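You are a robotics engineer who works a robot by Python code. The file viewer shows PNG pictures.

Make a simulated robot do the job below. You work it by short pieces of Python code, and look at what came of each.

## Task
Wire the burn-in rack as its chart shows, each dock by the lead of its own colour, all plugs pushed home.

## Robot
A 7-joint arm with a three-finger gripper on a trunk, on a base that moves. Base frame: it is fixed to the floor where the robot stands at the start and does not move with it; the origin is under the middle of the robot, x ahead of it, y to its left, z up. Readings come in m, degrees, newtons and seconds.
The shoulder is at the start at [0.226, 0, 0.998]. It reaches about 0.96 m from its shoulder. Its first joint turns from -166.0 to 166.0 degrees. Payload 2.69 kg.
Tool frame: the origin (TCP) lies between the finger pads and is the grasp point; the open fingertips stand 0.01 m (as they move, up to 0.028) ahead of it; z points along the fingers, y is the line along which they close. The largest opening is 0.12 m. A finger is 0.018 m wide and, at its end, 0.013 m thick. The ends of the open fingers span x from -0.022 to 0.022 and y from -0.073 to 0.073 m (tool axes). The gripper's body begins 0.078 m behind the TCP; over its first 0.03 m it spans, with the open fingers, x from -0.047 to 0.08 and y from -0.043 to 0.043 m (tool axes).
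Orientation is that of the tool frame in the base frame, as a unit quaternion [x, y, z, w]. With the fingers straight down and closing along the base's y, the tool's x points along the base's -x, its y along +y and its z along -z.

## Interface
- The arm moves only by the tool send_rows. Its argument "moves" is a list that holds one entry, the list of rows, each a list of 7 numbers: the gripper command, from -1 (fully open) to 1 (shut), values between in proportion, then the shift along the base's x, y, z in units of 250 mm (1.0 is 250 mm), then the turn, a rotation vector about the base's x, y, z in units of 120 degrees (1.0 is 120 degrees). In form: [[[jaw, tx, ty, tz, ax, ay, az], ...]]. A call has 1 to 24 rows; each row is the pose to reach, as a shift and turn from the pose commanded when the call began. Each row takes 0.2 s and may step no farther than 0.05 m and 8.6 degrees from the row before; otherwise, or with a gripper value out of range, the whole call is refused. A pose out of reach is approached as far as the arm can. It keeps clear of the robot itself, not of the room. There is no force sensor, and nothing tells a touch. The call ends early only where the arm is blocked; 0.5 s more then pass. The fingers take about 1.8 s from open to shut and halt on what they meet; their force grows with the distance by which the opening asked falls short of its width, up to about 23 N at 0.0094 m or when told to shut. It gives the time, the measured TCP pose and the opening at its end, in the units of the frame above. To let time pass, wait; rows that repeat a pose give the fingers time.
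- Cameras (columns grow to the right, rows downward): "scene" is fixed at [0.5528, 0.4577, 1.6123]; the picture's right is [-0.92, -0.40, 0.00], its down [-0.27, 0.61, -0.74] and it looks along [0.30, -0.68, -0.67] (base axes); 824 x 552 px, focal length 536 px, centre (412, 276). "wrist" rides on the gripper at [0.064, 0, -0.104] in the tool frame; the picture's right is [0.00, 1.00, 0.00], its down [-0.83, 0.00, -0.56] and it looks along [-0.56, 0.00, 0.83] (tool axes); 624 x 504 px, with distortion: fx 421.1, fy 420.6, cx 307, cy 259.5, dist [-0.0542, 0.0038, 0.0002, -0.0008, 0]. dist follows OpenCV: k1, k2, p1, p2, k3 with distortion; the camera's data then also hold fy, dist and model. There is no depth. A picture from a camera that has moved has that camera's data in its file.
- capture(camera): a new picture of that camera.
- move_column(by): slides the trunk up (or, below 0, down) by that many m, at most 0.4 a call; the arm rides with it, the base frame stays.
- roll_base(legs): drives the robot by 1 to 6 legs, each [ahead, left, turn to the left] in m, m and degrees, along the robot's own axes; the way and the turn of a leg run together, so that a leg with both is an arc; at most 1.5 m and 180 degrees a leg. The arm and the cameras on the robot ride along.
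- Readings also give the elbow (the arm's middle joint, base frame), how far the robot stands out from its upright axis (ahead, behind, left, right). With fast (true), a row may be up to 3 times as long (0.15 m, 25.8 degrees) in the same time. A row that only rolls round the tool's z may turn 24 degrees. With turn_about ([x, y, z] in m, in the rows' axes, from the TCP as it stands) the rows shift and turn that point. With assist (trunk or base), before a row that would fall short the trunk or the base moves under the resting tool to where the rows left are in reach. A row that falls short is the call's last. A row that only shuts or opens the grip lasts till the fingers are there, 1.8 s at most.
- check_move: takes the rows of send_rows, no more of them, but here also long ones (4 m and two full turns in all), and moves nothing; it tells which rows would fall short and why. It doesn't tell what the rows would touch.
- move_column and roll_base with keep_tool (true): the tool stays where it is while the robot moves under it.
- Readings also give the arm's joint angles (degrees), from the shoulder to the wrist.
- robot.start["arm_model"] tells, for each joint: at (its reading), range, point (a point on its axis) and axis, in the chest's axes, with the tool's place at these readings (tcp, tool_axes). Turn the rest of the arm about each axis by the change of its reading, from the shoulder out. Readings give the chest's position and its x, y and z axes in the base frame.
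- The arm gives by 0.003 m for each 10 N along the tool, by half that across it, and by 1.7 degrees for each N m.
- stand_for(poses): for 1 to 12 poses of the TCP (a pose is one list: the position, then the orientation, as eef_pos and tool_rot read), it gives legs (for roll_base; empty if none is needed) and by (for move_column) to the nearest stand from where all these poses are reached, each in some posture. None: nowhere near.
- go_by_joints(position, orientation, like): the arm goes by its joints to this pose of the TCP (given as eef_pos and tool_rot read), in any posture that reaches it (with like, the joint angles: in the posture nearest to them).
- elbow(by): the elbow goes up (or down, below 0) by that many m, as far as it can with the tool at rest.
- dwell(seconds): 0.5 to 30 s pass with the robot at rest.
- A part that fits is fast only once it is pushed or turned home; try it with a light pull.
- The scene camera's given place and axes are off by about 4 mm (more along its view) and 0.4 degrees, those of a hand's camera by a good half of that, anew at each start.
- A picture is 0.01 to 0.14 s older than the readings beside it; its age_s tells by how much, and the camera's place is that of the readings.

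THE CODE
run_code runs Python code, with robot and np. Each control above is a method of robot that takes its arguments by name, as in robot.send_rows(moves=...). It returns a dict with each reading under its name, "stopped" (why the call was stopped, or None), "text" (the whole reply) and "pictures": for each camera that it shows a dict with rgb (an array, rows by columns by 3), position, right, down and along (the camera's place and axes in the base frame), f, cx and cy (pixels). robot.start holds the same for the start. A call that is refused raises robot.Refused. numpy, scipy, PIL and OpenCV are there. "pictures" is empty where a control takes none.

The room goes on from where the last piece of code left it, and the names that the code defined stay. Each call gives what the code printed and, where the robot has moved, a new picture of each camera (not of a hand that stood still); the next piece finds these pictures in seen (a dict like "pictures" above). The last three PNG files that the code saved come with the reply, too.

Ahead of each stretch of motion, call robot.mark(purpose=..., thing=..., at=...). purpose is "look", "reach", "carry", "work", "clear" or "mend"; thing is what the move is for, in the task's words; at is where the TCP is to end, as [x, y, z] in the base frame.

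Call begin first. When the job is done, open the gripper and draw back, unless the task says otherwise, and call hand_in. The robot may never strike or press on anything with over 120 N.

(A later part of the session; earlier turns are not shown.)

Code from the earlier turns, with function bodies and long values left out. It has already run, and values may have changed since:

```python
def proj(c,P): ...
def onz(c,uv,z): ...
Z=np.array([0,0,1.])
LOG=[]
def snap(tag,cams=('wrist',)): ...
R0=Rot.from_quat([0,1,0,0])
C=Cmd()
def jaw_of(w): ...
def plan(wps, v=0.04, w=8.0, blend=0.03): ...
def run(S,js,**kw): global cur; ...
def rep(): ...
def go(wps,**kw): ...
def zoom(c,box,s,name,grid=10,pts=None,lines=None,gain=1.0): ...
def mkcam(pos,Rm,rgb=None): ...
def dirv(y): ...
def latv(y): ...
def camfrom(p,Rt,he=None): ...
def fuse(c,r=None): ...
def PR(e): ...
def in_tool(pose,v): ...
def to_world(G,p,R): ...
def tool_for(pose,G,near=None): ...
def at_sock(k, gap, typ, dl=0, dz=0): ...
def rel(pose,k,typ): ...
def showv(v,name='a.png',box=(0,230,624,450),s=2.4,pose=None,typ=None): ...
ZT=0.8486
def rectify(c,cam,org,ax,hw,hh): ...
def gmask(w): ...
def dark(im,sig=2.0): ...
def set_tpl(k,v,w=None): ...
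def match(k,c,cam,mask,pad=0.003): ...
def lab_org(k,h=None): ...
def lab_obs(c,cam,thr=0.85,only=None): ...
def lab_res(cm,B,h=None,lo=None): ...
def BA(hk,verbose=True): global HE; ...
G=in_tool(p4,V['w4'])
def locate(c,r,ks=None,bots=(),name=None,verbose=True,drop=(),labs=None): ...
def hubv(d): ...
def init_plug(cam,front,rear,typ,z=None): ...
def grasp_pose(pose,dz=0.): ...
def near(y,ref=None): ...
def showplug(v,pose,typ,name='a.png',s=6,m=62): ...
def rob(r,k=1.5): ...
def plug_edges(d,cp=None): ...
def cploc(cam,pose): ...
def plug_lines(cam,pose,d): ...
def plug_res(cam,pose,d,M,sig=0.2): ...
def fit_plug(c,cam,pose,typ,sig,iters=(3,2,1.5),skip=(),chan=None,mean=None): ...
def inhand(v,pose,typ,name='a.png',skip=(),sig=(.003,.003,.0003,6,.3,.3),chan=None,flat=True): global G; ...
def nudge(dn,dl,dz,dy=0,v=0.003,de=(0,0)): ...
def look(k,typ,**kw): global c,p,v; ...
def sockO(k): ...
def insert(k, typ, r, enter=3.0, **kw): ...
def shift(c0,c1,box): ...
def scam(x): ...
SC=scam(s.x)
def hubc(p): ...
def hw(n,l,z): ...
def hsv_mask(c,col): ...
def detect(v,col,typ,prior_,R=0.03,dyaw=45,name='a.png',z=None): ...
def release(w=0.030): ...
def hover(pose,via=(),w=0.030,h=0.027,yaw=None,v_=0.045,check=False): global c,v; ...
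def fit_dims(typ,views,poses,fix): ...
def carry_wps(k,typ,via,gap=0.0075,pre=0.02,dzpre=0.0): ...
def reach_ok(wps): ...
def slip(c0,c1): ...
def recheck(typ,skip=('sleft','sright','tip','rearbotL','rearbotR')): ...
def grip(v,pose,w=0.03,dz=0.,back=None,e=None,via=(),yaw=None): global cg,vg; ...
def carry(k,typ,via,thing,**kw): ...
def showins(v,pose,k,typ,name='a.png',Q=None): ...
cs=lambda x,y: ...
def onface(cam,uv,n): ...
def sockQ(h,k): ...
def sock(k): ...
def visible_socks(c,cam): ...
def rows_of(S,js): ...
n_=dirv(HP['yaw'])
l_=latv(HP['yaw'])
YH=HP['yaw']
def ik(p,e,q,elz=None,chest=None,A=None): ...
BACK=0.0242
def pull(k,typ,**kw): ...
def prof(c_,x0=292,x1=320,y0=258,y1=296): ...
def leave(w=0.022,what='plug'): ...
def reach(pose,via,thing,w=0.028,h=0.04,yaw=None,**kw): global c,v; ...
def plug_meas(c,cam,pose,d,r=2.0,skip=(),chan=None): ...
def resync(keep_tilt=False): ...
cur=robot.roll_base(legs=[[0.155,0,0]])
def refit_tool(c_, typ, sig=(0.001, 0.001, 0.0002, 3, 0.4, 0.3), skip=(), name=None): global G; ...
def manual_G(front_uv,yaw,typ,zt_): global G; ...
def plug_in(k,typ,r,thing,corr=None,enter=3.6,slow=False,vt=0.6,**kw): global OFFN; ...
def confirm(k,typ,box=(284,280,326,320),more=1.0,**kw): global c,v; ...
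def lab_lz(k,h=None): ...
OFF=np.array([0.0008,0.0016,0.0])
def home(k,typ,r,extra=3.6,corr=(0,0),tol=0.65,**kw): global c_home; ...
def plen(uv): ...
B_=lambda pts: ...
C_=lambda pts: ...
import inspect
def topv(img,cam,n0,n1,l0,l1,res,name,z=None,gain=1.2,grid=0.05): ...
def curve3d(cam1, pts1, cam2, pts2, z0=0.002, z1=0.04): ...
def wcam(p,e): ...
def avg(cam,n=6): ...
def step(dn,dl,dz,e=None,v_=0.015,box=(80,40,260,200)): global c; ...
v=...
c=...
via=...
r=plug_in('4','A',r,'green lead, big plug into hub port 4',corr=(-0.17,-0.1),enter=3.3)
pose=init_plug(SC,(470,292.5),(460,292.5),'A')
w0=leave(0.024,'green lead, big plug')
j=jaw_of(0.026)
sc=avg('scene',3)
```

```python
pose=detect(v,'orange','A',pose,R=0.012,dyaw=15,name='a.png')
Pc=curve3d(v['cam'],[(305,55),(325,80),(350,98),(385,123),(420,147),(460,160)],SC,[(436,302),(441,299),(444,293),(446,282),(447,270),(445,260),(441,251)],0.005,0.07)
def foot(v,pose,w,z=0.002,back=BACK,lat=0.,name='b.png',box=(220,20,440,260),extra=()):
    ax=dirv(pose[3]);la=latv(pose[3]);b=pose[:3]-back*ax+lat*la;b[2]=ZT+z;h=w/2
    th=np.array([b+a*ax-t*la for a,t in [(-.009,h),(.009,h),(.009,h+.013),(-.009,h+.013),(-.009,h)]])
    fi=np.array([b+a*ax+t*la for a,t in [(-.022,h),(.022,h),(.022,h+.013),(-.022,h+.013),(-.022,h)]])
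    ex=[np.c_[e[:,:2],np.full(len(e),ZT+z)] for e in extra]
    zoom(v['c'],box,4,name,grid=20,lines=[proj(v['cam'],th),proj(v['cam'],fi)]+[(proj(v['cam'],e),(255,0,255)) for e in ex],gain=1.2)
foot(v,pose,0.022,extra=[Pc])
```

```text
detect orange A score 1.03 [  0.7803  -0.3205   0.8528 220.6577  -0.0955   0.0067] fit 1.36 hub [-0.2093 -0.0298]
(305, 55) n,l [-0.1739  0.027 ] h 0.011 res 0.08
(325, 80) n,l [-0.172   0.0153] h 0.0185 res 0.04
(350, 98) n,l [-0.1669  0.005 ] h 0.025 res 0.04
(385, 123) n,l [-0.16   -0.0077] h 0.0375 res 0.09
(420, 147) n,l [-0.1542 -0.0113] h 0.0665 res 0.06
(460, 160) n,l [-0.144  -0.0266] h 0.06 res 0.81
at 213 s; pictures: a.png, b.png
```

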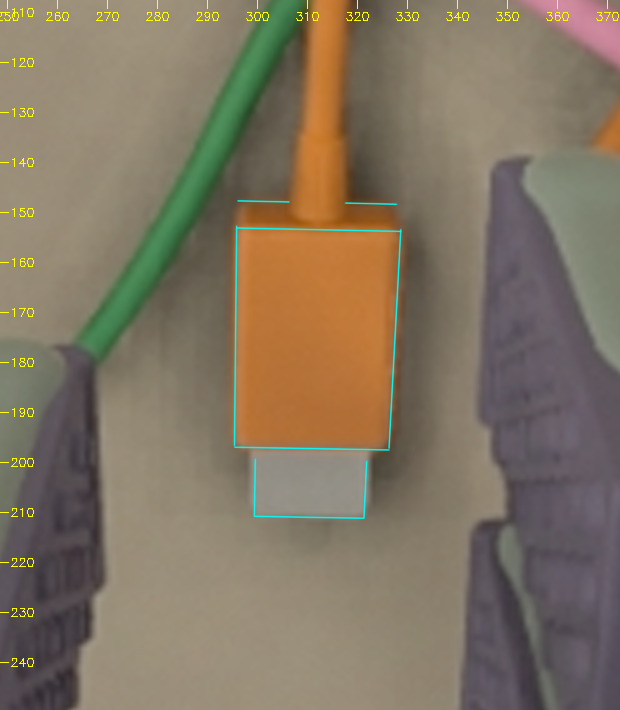

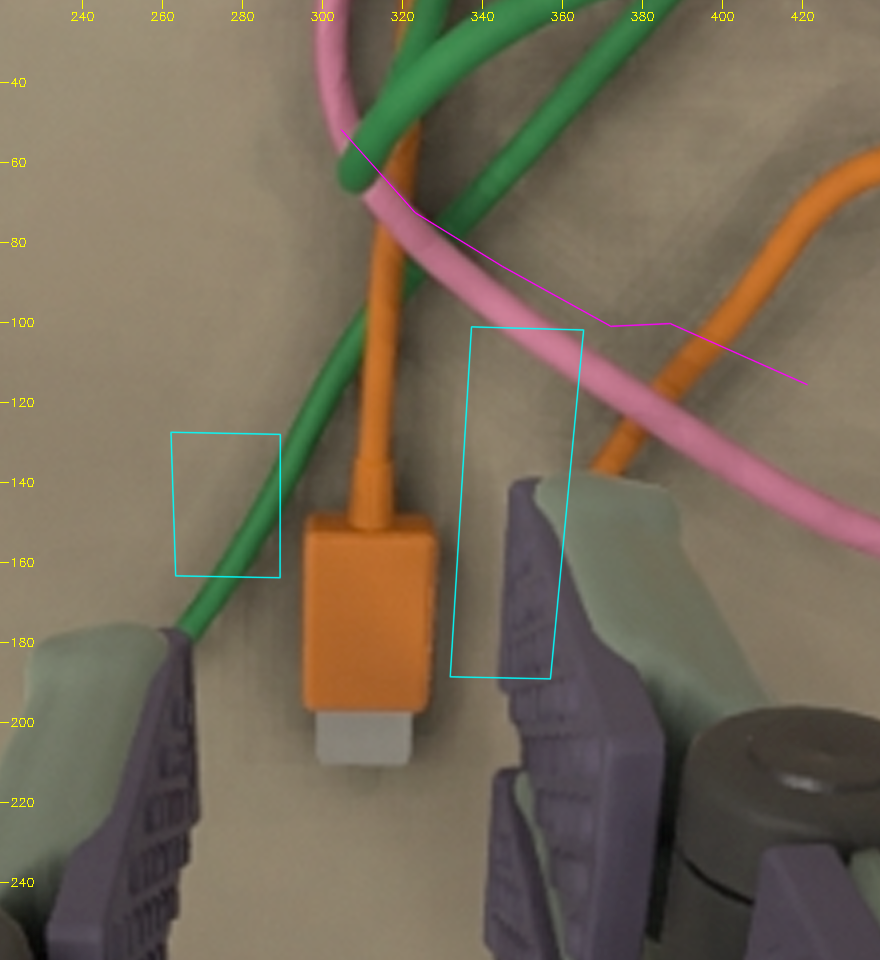

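```python
s1=[p for p in LOG if p['cam']=='scene'][-1]
s2=seen['scene']
# the scene picture taken while the hand was at the green plug shows that leg
oc=np.array([onz(SC,np.array(u,float),ZT+0.002) for u in [(440,282),(450,284.5),(460,283),(470,276),(480,268),(490,263.5),(500,259)]])
print(np.round([hubc(q)[:2] for q in oc],3))
for u in [(430,62),(400,98),(372,135)]: print(np.round(hubc(onz(v['cam'],np.array(u,float),ZT+0.002))[:2],3))
foot(v,pose,0.022,extra=[oc],box=(220,20,440,300))
```

```text
[[-0.138 -0.018]
 [-0.159 -0.024]
 [-0.173 -0.041]
 [-0.178 -0.072]
 [-0.18  -0.107]
 [-0.19  -0.133]
 [-0.199 -0.16 ]]
[-0.13  -0.007]
[-0.149 -0.014]
[-0.168 -0.022]
at 213 s; pictures: b.png
```

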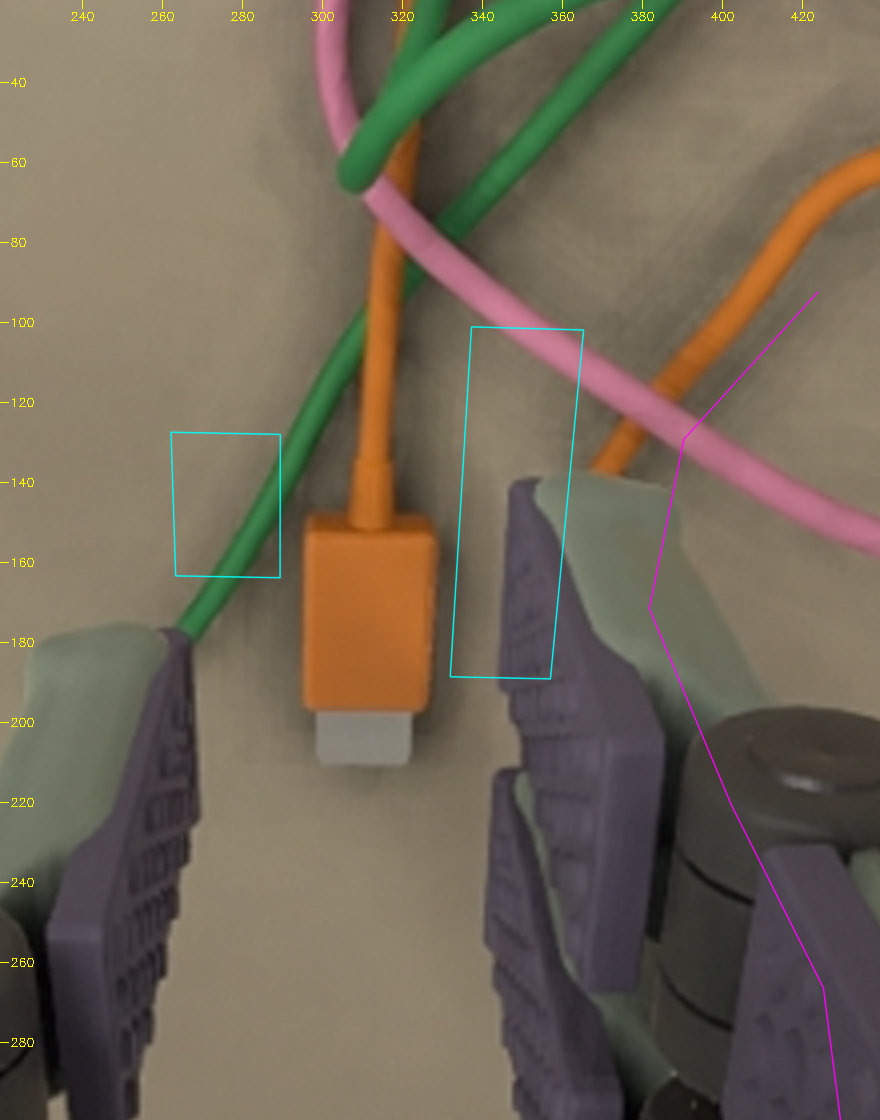

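```python
off=0.5*(v['p']-C.p)+0.5*OFF;y=near(pose[3]);ax=dirv(y);j=jaw_of(0.0225)
p=grasp_pose(pose)-off
wp=[(p+0.030*ax+[0,0,0.02],y,j,0.025),(p+0.030*ax+[0,0,0.0008],y,j,0.008),(p+[0,0,0.0002],y,j,0.008)]
go(wp);c=snap('pre');v=locate(c,cur);pose=detect(v,'orange','A',pose,R=0.008,dyaw=12,name='a.png')
print(in_tool(pose,v)[0]*1e3)
```

```text
t 215.3 cmd [ 0.7976 -0.3063  0.8772] [220.6577   0.       0.    ] err mm [0.4 0.2 0.7] deg [0.05 0.33 0.24] w 0.0225 q [-60.7, 108.3, 83.2, 116.0, 70.3, 87.5, -110.9] chest z 0.9977
locate [] [] d mm [0. 0. 0.] deg [0. 0. 0.] rms 0.0 off [-0.92  0.05  1.37]
detect orange A score 1.0 [  0.781   -0.3202   0.8527 215.0587  -0.3482   0.0414] fit 1.87 hub [-0.2088 -0.0293]
[-21.0306   0.3331  26.0169]
at 215 s; pictures: scene, wrist, a.png
```

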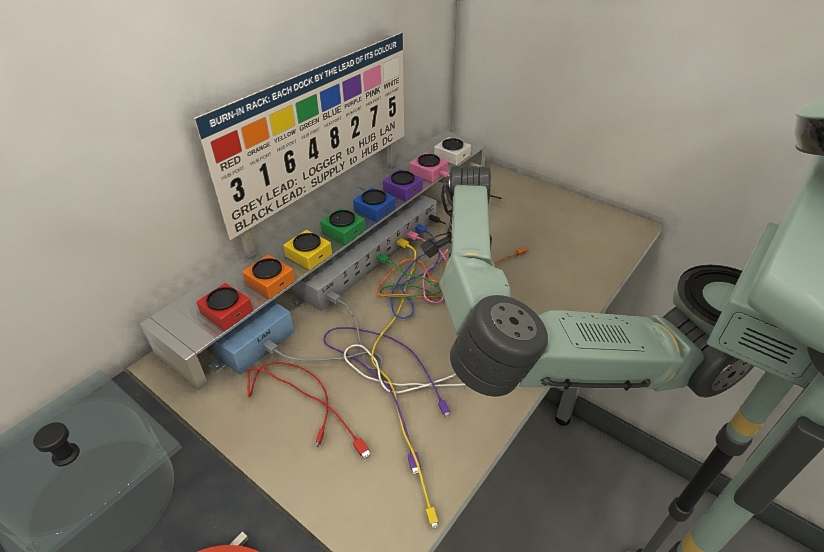

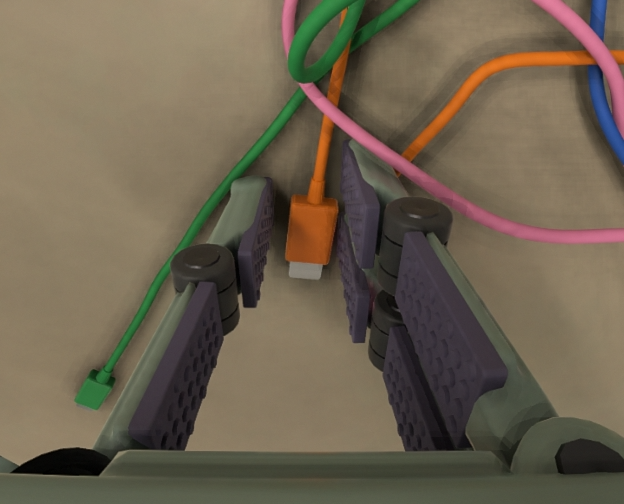

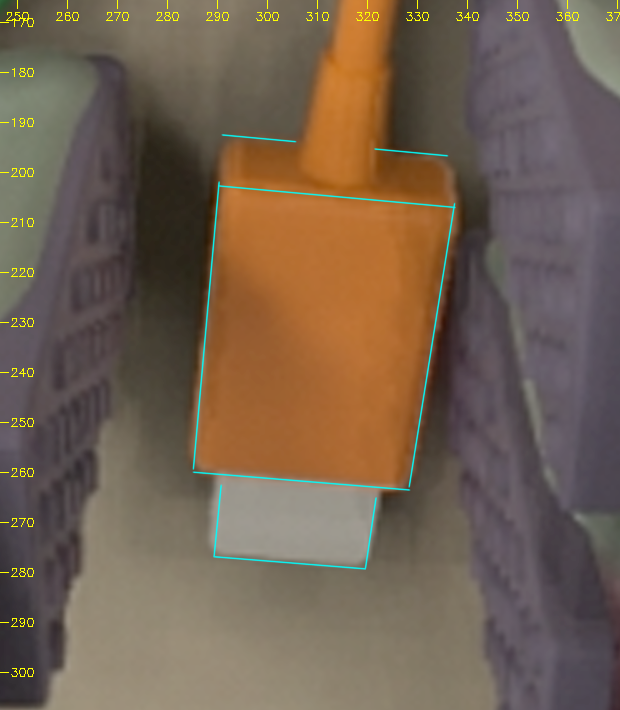

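```python
y=C.e[0]-3.5
p=C.p-0.0034*ax+0.0016*latv(C.e[0])-[0,0,0.0005]
S,js=plan([(p,y,j,0.006)]);S=np.vstack([S,S[-1]]);js=js+[1.0];run(S,js);rep();cg=snap('grip');vg=locate(cg,cur)
ph=inhand(vg,pose,'A','b.png')
```

```text
t 216.3 cmd [ 0.8012 -0.3053  0.8767] [217.1577   0.       0.    ] err mm [0.2 1.6 0.5] deg [0.04 0.47 0.32] w 0.0164 q [-60.6, 107.7, 83.2, 115.2, 70.7, 88.0, -106.9] chest z 0.9976
locate [] [] d mm [0. 0. 0.] deg [0. 0. 0.] rms 0.0 off [-0.65  1.34  1.23]
in hand [-24.41  -1.38  25.48] ypr [-4.49 -0.92 -0.32] z 0.00405 fit 1.78
at 216 s; pictures: scene, wrist, b.png
```

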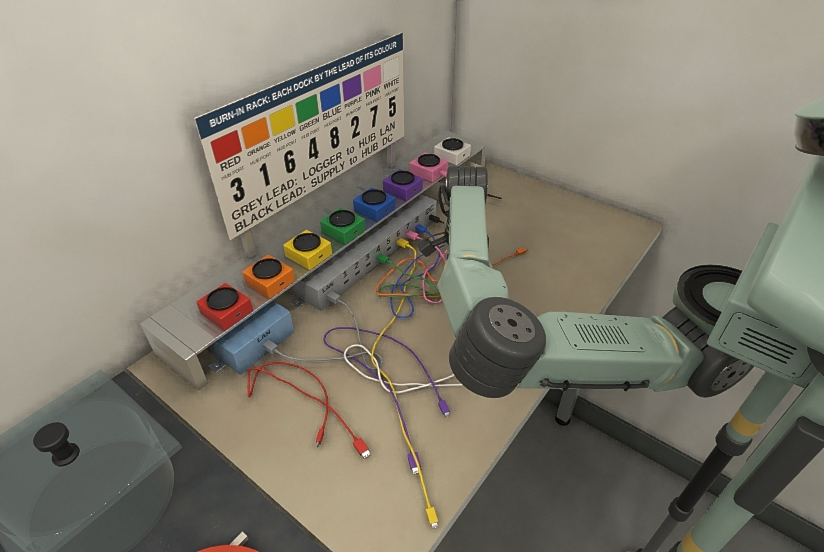

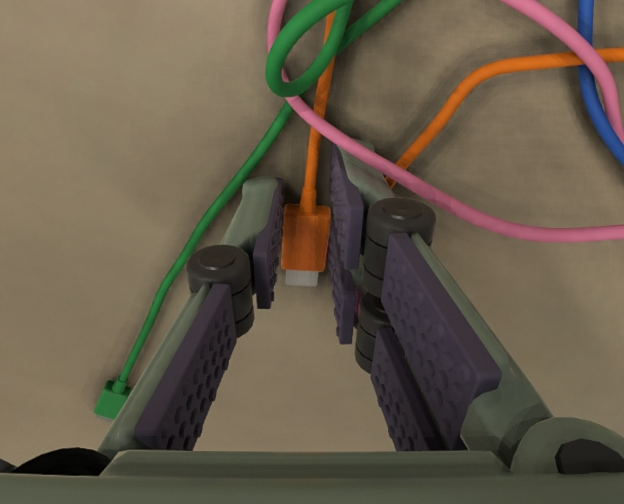

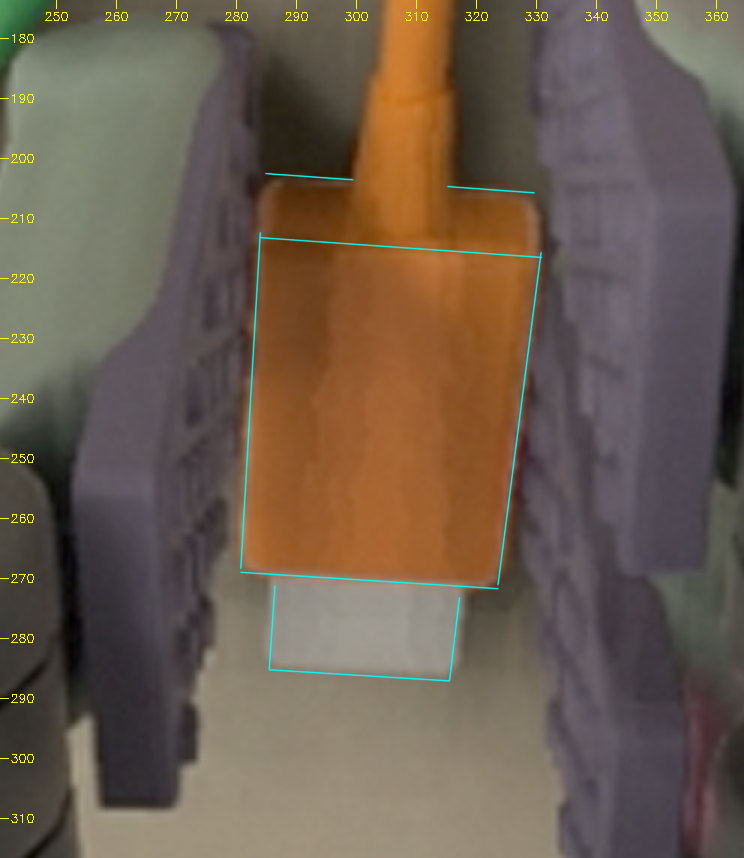

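```python
via=[(C.p+[0,0,0.010]+0.018*dirv(C.e[0]),C.e+[-6,0,0],1,0.015),(hw(-0.245,0.05,ZT+0.042),165,1),(hw(-0.225,0.135,ZT+0.065),105,1),(hw(-0.14,0.165,ZT+0.10),35,1),(hw(-0.07,0.125,ZT+0.09),YH+4,1,0.035)]
r=carry('1','A',via,'orange lead, big plug to hub port 1',pre=0.008,dzpre=0.010)
```

```text
t 223.7 cmd [ 0.9781 -0.2177  0.8991] [-9.1374  0.9373  0.    ] err mm [ 1.7  2.2 -1.2] deg [-0.27  0.18  0.44] w 0.0164 q [-52.0, 101.5, 83.6, 77.4, 81.0, 97.9, 148.4] chest z 0.9983
locate ['1', '3'] ['1', '3', '4'] d mm [ 0.3  -0.51  0.44] deg [-0.05  0.    0.05] rms 1.22 off [ 1.25  1.24 -0.27]
gap,lat,vert,yaw,pitch,roll [ 6.58 -0.56 -0.17 -0.21  0.17  0.16]
at 224 s; pictures: scene, wrist, a.png
```

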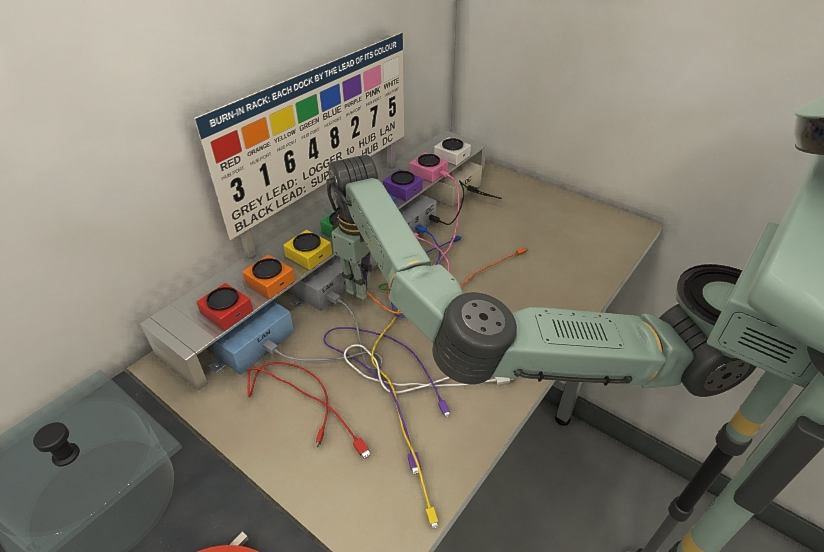

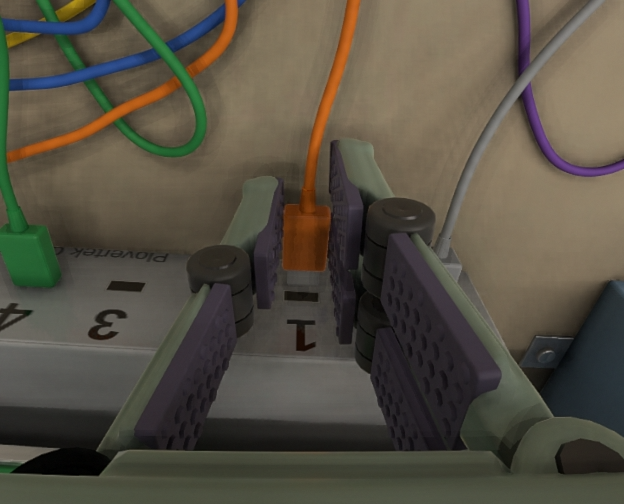

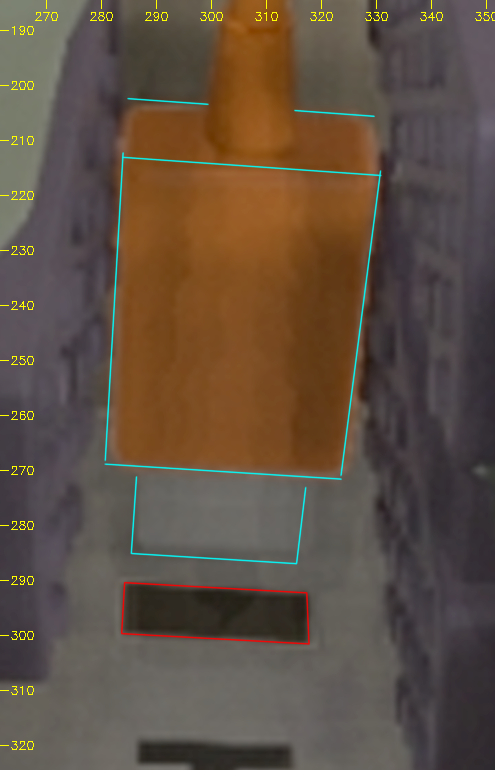

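```python
ca=avg('wrist',6)
G0=G
refit_tool(ca,'A',skip=('sleft','sright','tip'),name='b.png')
p=to_world(G,v['p'],v['R']);r=rel(p,'1','A');print(np.round(r,2))
zoom(ca,(265,180,350,320),7,'c.png',grid=10,gain=1.6)
```

```text
in hand [-24.63  -1.23  25.55] [-4.25 -0.41  0.  ] fit 1.49
[ 6.38 -0.36 -0.15  0.03  0.67  0.47]
at 224 s; pictures: b.png, c.png
```

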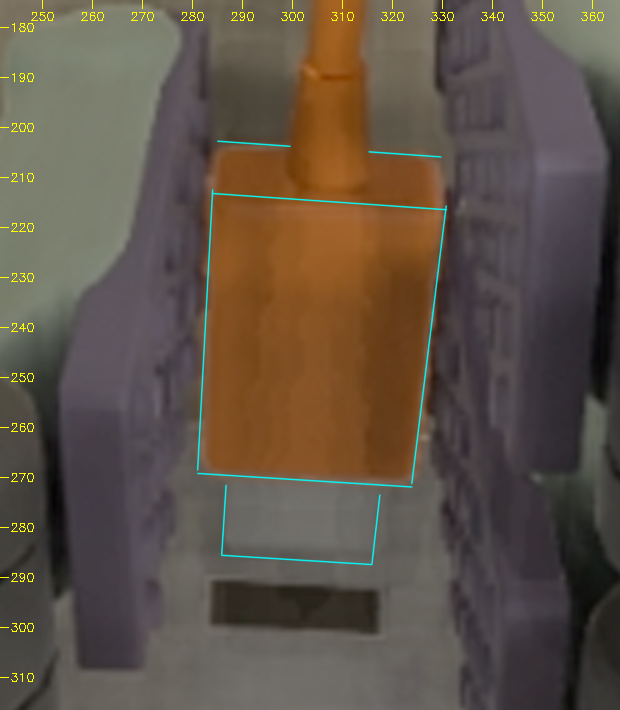

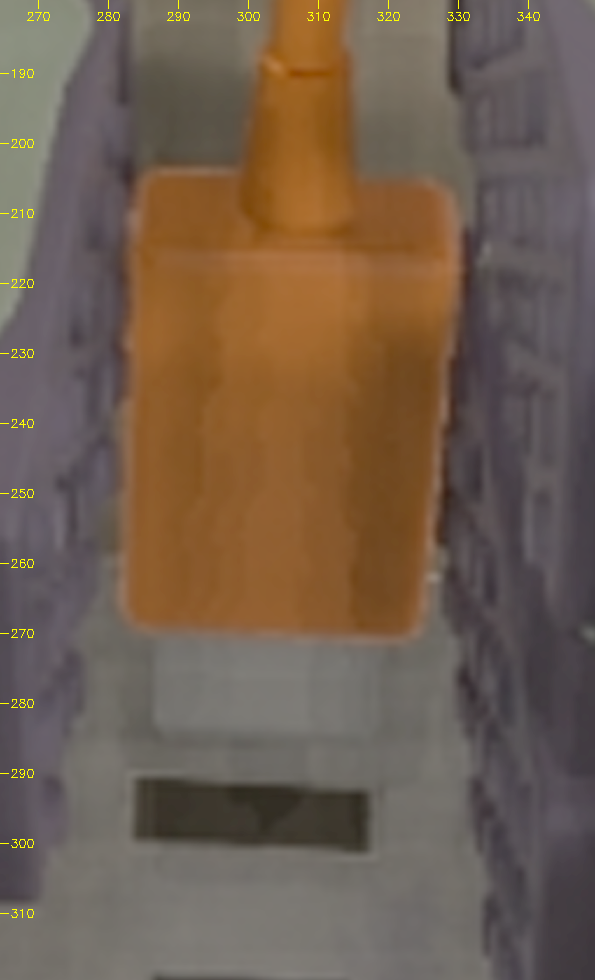

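```python
def sides(c_,rows):
    im=c_['rgb'].astype(float);ch=im[...,0]-im[...,2];out=[]
    for y_ in rows:
        pr=ch[y_-1:y_+2].mean(0);g=np.gradient(pr);xs=np.arange(len(pr))
        def sub(a,b,s):
            k=a+np.argmax(s*g[a:b]);w=np.clip(s*g[k-2:k+3],0,None);return (w*xs[k-2:k+3]).sum()/w.sum()
        out.append((y_,sub(276,292,1),sub(318,336,-1)))
    return np.array(out)
for im_ in (cg,ca):
    s_=sides(im_,range(220,266,5));m=(s_[:,1]+s_[:,2])/2;k=np.polyfit(s_[:,0]-270,m,1);print(np.round(k,3),np.round(np.polyfit(s_[:,0]-270,s_[:,2]-s_[:,1],1),2))
cam0=mkcam(*camfrom(np.zeros(3),R0));p0=to_world(G0,np.zeros(3),R0)
top=np.array([p0[:3]+[0,0,0.004]-t*dirv(p0[3]) for t in (0,0.02)]);u=proj(cam0,top);print(u,(u[0,0]-u[1,0])/(u[0,1]-u[1,1]))
```

```text
[ -0.083 302.185] [-0.06 44.01]
[ -0.059 303.529] [-0.06 43.92]
[[302.075  270.4375]
 [306.5507 222.3159]] -0.09300920967006723
at 224 s; pictures: none, as the robot has not moved
```

```python
manual_G(np.array([303.5,270.3]),-2.9,'A',0.0255)
p=to_world(G,v['p'],v['R']);r=rel(p,'1','A');print(np.round(r,2))
# turning the hand by the yaw error swings the tip sideways; allow for it
dy=-r[3]*0.7;sw=np.radians(dy)*32.5
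r=plug_in('1','A',r,'orange lead, big plug into hub port 1',corr=(r[1]+sw,r[2]-0.2),enter=3.3)
```

```text
[-24.35  -0.86  25.5 ]
[ 6.68  0.19 -0.05  1.37  1.1   0.44]
t 225.1 cmd [ 0.9886 -0.2199  0.8994] [-10.096    0.9373   0.    ] err mm [-0.9  2.8 -0.8] deg [-0.24  0.26  0.8 ] w 0.0164 q [-50.6, 101.5, 84.0, 75.2, 81.6, 98.0, 150.4] chest z 0.9984
locate ['3'] ['1', '3'] d mm [ 0.04 -0.05  0.54] deg [-0.04  0.    0.03] rms 0.8 off [-1.59  1.65 -0.16]
gap,lat,vert,yaw,pitch,roll [-1.31  0.57  0.35  0.42  1.16  0.82]
t 226.2 cmd [ 0.9967 -0.2222  0.8994] [-10.096    0.9373   0.    ] err mm [-3.3  2.1 -0.3] deg [-0.46 -0.32  0.75] w 0.0164 q [-48.9, 101.5, 84.5, 72.3, 81.6, 98.5, 151.8] chest z 0.9998
locate ['3'] ['1', '3'] d mm [-0.08 -0.4  -0.16] deg [-0.05 -0.01  0.18] rms 0.91 off [-2.97  1.5   0.05]
gap,lat,vert,yaw,pitch,roll [-8.05 -0.01  0.23  0.34  0.6   0.73]
press 24 N; shoulder gap 0.39
t 226.9 cmd [ 0.9922 -0.2212  0.8994] [-10.096    0.9373   0.    ] err mm [ 0.8  1.1 -0.7] deg [-0.24  0.71  0.84] w 0.0164 q [-49.8, 101.5, 84.2, 74.0, 81.9, 97.7, 150.9] chest z 0.998
locate ['3'] ['1', '3'] d mm [ 0.26 -0.08  0.38] deg [-0.04  0.02  0.04] rms 1.11 off [ 1.21  1.42 -0.28]
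gap,lat,vert,yaw,pitch,roll [-8.04  0.02  0.48  0.42  1.6   0.87]
pull 4 N; shoulder gap 0.21
at 227 s; pictures: scene, wrist, a.png
```

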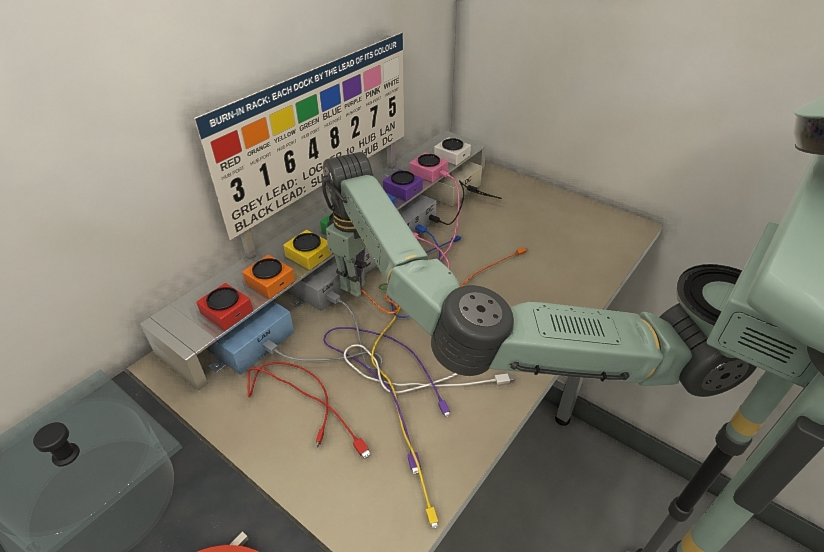

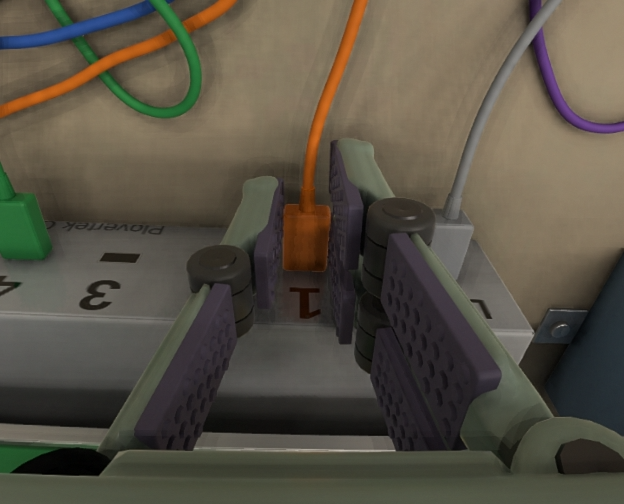

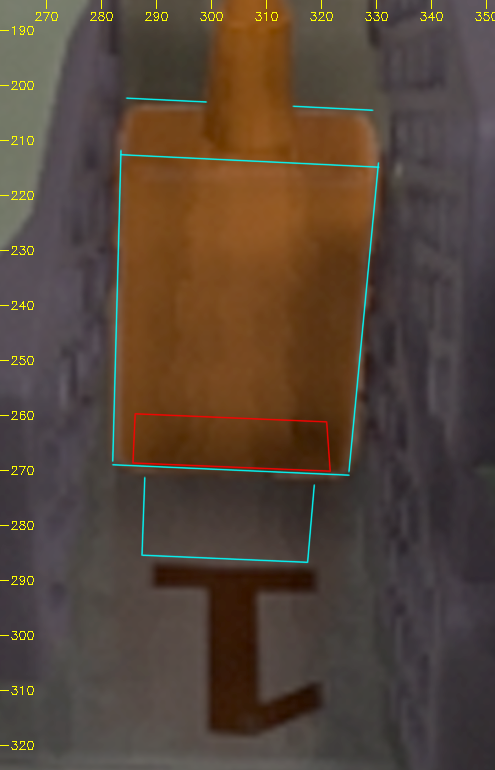

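```python
sc=avg('scene',3)
zoom(sc,(380,380,470,545),6,'a.png',grid=10,gain=1.3)
pose=init_plug(SC,(433.5,523),(431.5,510.5),'C');print(pose,hubc(pose))
def dockp(col): 
    q=sock(col) if False else None
print(hubc(at_sock('yellow',0.0,'C')))
q0=cur['joint angles']
for col in ('yellow','orange','red','green','purple','white'):
    s_=at_sock(col,-0.006,'C');tp=s_[:3]-0.0242*n_+0.0255*Z
    print(col,reach_ok([(C.p+0.12*Z-0.06*n_,YH,1),(tp-0.04*n_,YH,1),(tp+0.006*n_,YH,1)]))
```

```text
[  0.6707   0.1468   0.8521 121.7684   0.       0.    ] [-0.426   0.3985 -0.022 ]
[0.0239 0.1503 0.0717]
yellow True
would fall short: row 2 (row 2: joint 7 at its end (1 is at the shoulder); short by 0.045 m and 1.0 degrees; another posture of the arm reaches the last pose; with assist the robot looks for a place from which the rows are in reach)
orange False
would fall short: row 2, 3 (row 2: joint 7 at its end (1 is at the shoulder); short by 0.04 m and 0.0 degrees; no clear posture reaches the last pose from here; it does with the base 0.071 m ahead and 0.071 to the left; it does with the tool turned by [16.0, -26.0, 0.0] degrees about the base axes; with assist the robot looks for a place from which the rows are in reach)
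red False
green True
purple True
would fall short: row 4 (row 4: the arm is stretched; short by 0.034 m and 0.0 degrees; no clear posture reaches the last pose from here; it does with the base 0.1 m ahead and 0.0 to the left; it does with the tool turned by [-7.0, -29.0, 0.0] degrees about the base axes; with assist the robot looks for a place from which the rows are in reach)
white False
at 227 s; pictures: scene, wrist, a.png
```

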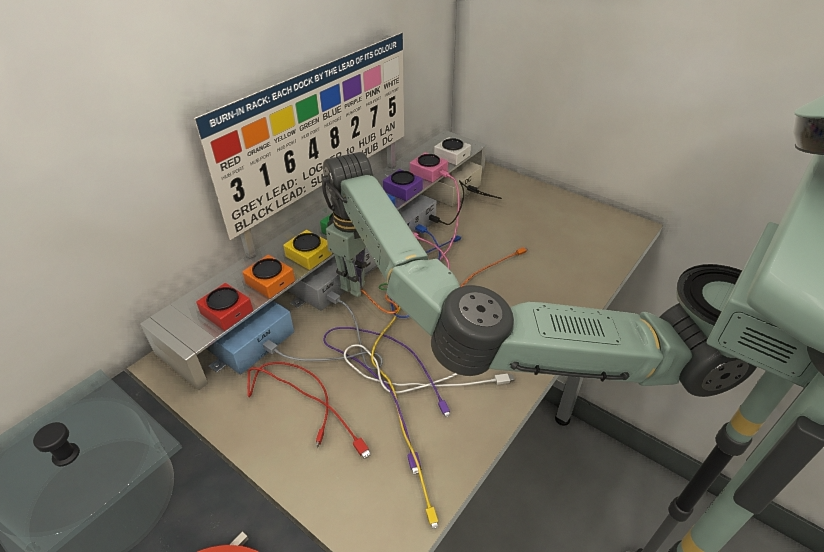

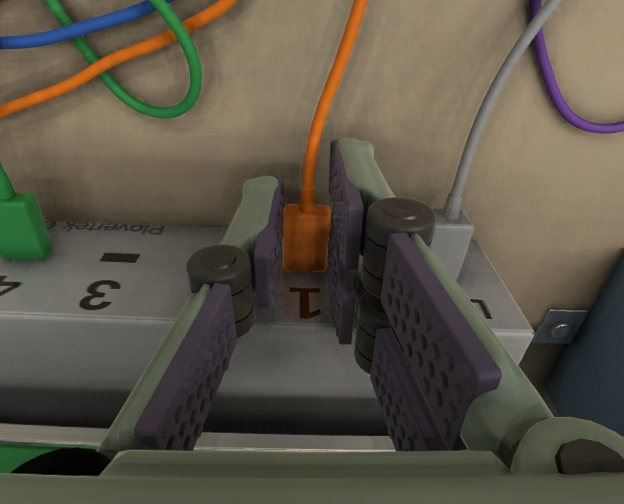

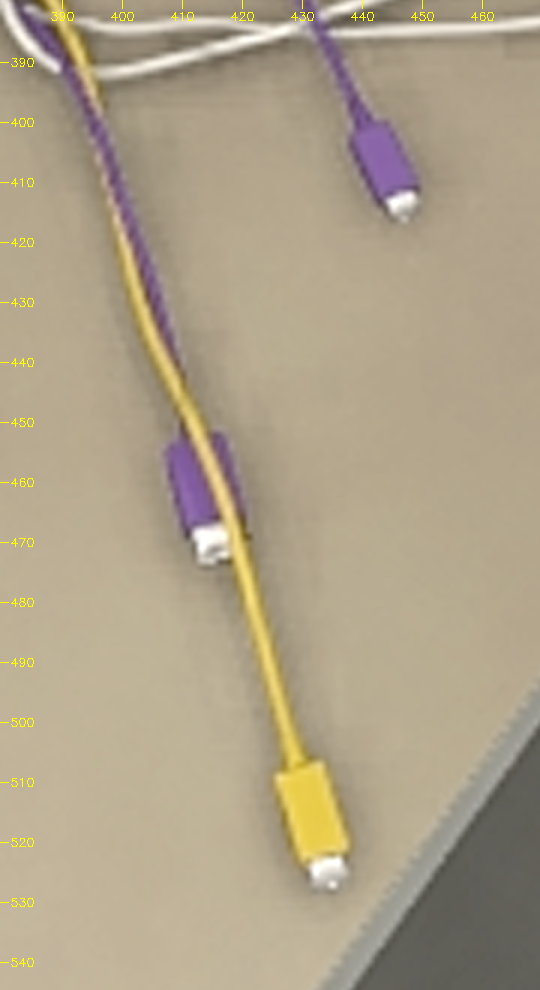

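```python
pose=init_plug(SC,(433.7,521.5),(429.8,508),'C');print(pose,hubc(pose))
w0=leave(0.024,'orange lead, big plug');j=jaw_of(0.025)
reach(pose,[w0,(hw(-0.10,0.15,ZT+0.12),5,j),(hw(-0.30,0.32,ZT+0.12),95,j)],'yellow lead, small plug',w=0.025,h=0.035,yaw=pose[3])
pose=detect(v,'yellow','C',pose)
```

```text
[  0.6717   0.1439   0.8521 128.8847   0.       0.    ] [-0.4243  0.3959 -0.022 ]
t 232.1 cmd [0.6861 0.1235 0.9122] [128.8847   0.       0.    ] err mm [ 0.1  1.8 -1.2] deg [-0.32  0.26  0.51] w 0.0241 q [-119.1, 106.5, 78.7, 110.3, 70.4, 94.9, 43.6] chest z 0.9977
locate [] [] d mm [0. 0. 0.] deg [0. 0. 0.] rms 0.0 off [-47.09 -91.6   18.64]
detect yellow C score 0.0 [ 0.6201  0.0847  0.8521 78.0956 -0.0345  0.0066] fit 2.8 hub [-0.4605  0.3263]
at 232 s; pictures: scene, wrist, a.png
```

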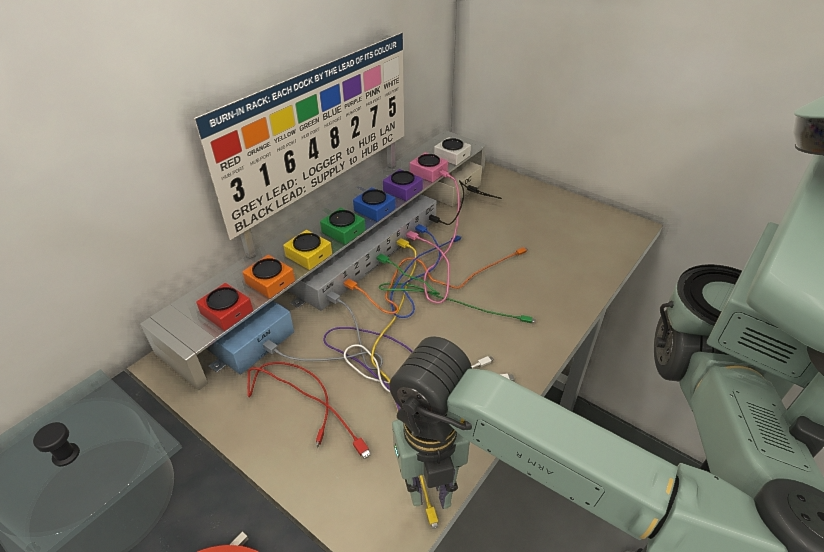

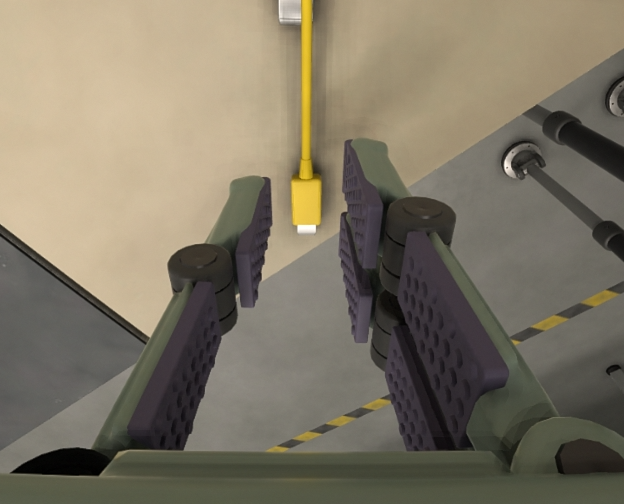

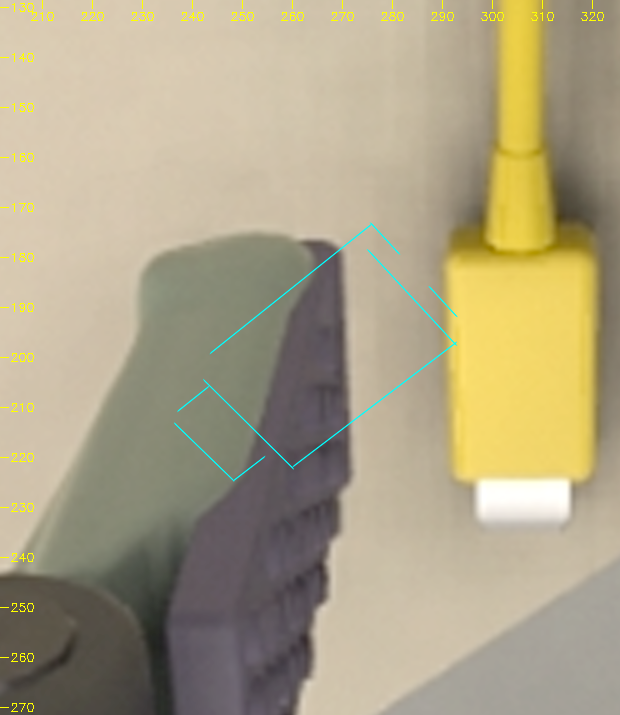

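```python
print(robot.start['arm_model'] if len(str(robot.start['arm_model']))<1500 else list(robot.start['arm_model'].keys()))
import dis
names=set()
for k_,f_ in list(globals().items()):
    if callable(f_) and hasattr(f_,'__code__') and f_.__code__.co_filename.startswith('code'):
        def walk(co):
            for ins in dis.get_instructions(co):
                if ins.opname=='LOAD_GLOBAL': names.add(ins.argval)
            for cc in co.co_consts:
                if hasattr(cc,'co_code'): walk(cc)
        walk(f_.__code__)
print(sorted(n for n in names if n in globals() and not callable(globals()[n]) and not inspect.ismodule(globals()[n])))
```

```text
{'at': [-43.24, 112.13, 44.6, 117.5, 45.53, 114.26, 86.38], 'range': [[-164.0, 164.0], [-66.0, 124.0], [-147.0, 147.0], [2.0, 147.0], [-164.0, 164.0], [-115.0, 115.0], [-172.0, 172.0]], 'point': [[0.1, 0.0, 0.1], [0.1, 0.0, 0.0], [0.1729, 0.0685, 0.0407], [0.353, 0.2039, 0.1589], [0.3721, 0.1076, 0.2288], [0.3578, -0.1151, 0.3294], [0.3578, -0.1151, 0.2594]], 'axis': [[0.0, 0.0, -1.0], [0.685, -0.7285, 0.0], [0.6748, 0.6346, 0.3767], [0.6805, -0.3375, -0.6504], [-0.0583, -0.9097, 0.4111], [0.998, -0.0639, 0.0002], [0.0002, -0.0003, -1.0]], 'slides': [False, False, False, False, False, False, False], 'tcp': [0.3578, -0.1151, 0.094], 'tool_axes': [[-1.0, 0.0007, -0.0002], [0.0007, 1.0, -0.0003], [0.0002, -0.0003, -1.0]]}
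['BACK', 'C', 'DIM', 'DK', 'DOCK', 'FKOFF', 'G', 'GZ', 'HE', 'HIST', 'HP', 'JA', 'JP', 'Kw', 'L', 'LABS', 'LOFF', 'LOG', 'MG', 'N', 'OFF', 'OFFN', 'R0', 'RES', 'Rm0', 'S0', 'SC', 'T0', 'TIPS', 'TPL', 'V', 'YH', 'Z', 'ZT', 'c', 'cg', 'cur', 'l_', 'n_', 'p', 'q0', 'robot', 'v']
at 232 s; pictures: none, as the robot has not moved
```

```python
q0=np.array(robot.start['arm_model']['at'])
v=locate(c,cur)
pose=init_plug(SC,(433.7,521.5),(429.8,508),'C');pose=detect(v,'yellow','C',pose)
topv(seen['scene'],SC,-0.46,0.06,-0.42,0.53,0.0008,'b.png');
```

```text
locate [] [] d mm [0. 0. 0.] deg [0. 0. 0.] rms 0.0 off [-0.21  1.67 -0.66]
detect yellow C score 1.05 [  0.6703   0.1442   0.852  129.319   -0.0657  -0.0627] fit 1.87 hub [-0.4257  0.3959]
at 232 s; pictures: a.png, b.png
```

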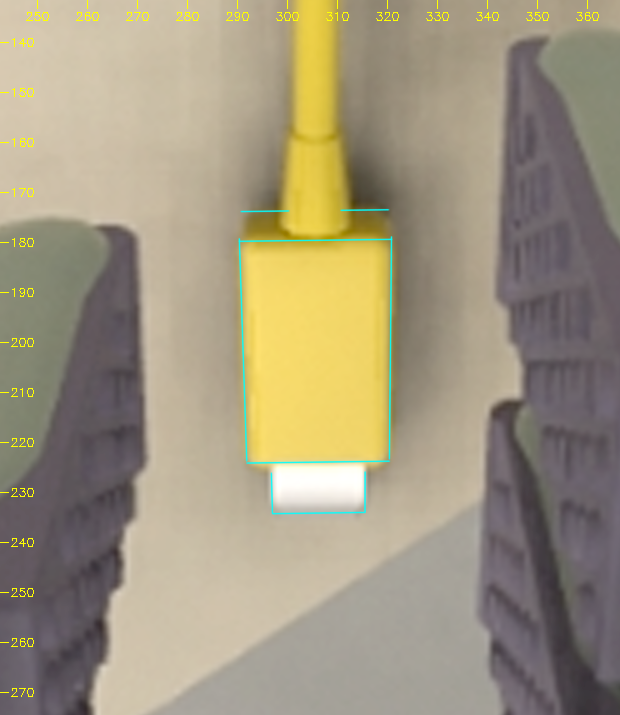

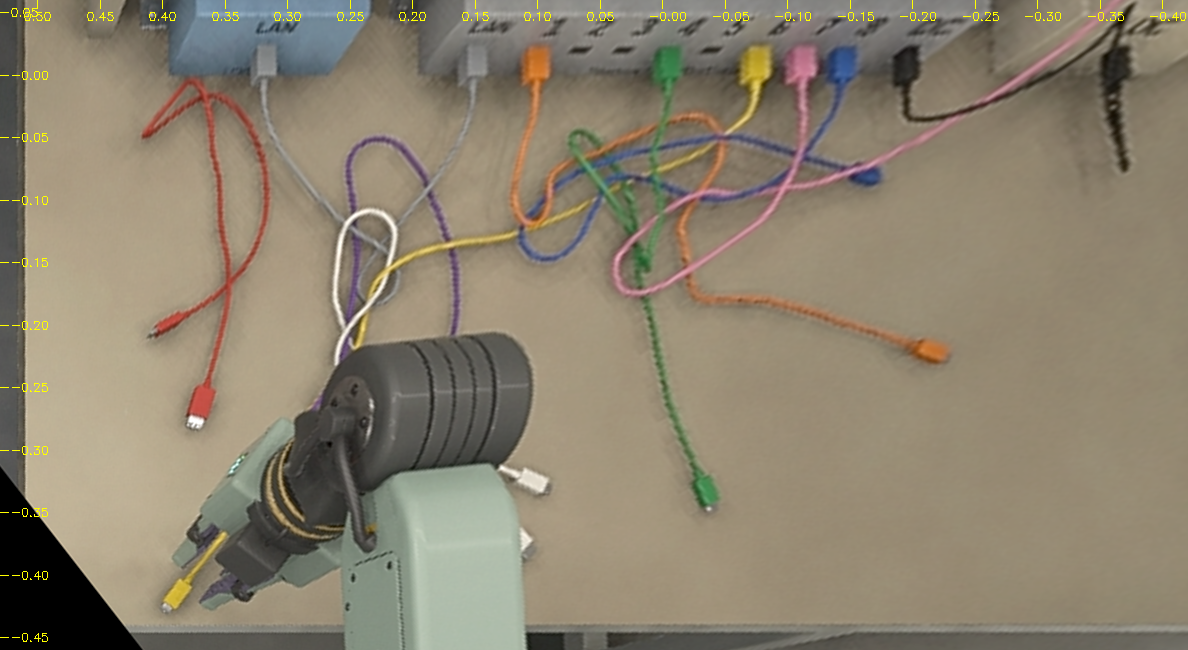

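```python
grip(v,pose,0.025,dz=-0.0008);ph=inhand(vg,pose,'C','b.png')
```

```text
t 234.0 cmd [0.6852 0.1239 0.8767] [129.319   0.      0.   ] err mm [0.8 2.  0.9] deg [-0.14  0.26  0.25] w 0.0129 q [-119.3, 104.3, 82.0, 112.5, 73.8, 92.1, 42.3] chest z 0.9977
locate [] [] d mm [0. 0. 0.] deg [0. 0. 0.] rms 0.0 off [0.27 1.66 0.95]
in hand [-23.49  -0.15  25.88] ypr [-0.09 -0.46 -0.21] z 0.00331 fit 1.76
at 234 s; pictures: scene, wrist, b.png
```

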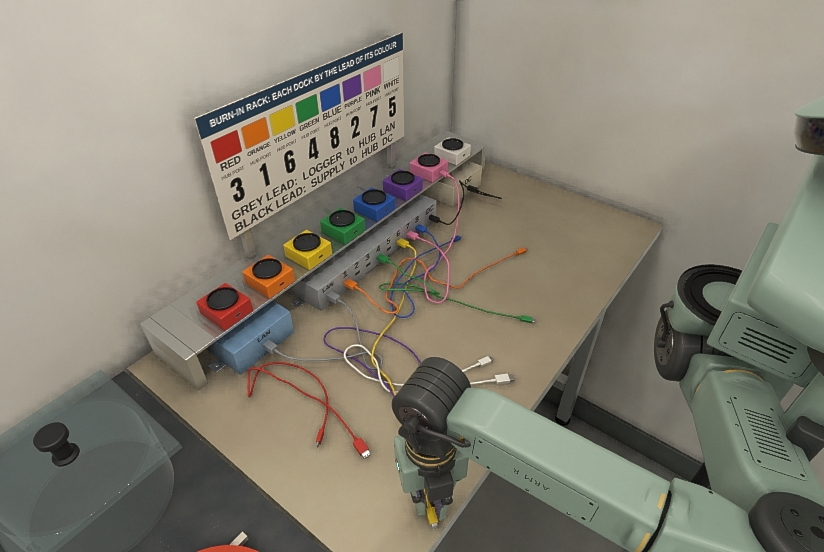

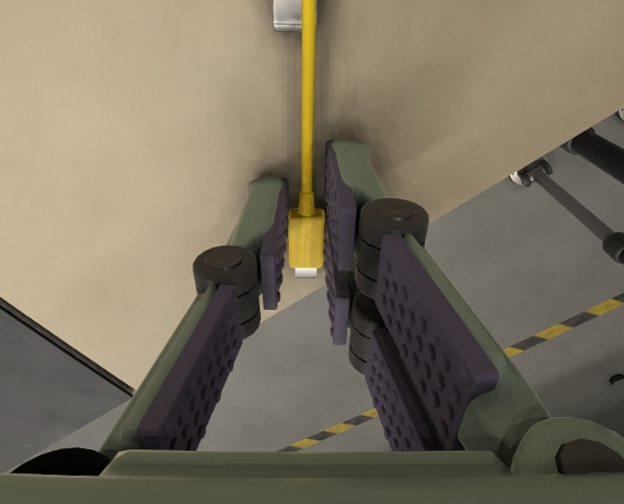

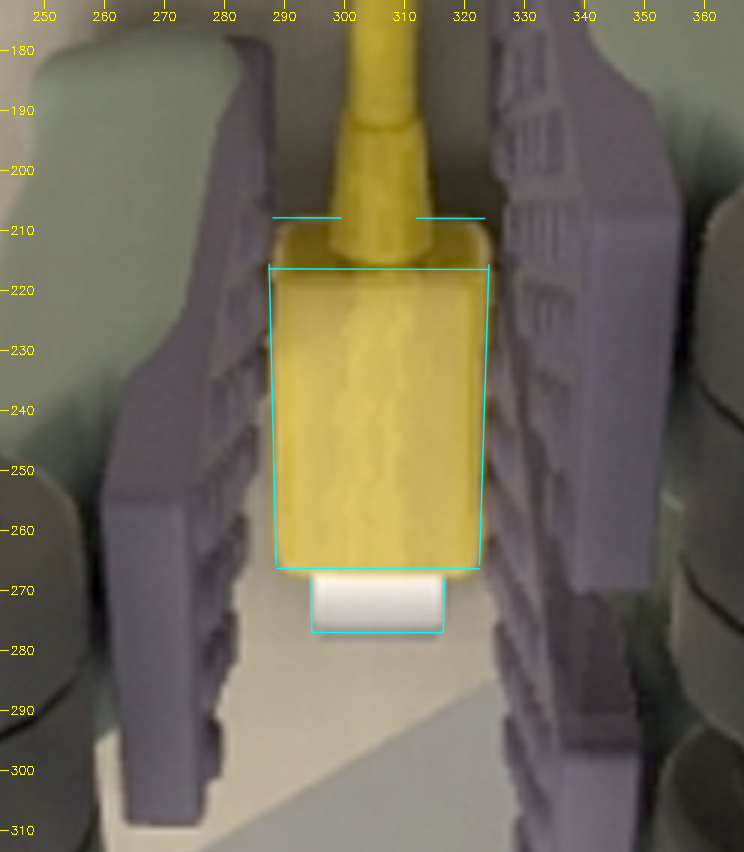

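```python
via=[(C.p+[0,0,0.03]+0.005*l_,C.e+[-6,0,0],1,0.025),(hw(-0.335,0.39,ZT+0.14),88,1),(hw(-0.20,0.30,ZT+0.18),35,1),(hw(-0.085,0.17,ZT+0.145),YH+2,1,0.035)]
r=carry('yellow','C',via,'yellow lead, small plug to the yellow dock')
sc=avg('scene',3);zoom(sc,(300,260,530,500),4.5,'b.png',grid=10,gain=1.3)
```

```text
t 239.1 cmd [ 1.0183 -0.1946  0.9714] [-13.5344   0.       0.    ] err mm [ 0.5 -0.1 -0. ] deg [0.09 0.29 0.5 ] w 0.0129 q [-44.2, 105.7, 80.6, 57.2, 82.2, 106.0, 163.9] chest z 0.9977
locate ['2', '3', 'orange', 'green'] ['1', '2', '3', '4'] d mm [ 0.35  1.15 -0.53] deg [-0.02 -0.01  0.11] rms 2.59 off [ 0.54  0.77 -0.72]
gap,lat,vert,yaw,pitch,roll [ 7.44 -0.75 -0.81  0.21 -0.17  0.27]
at 240 s; pictures: scene, wrist, a.png, b.png
```

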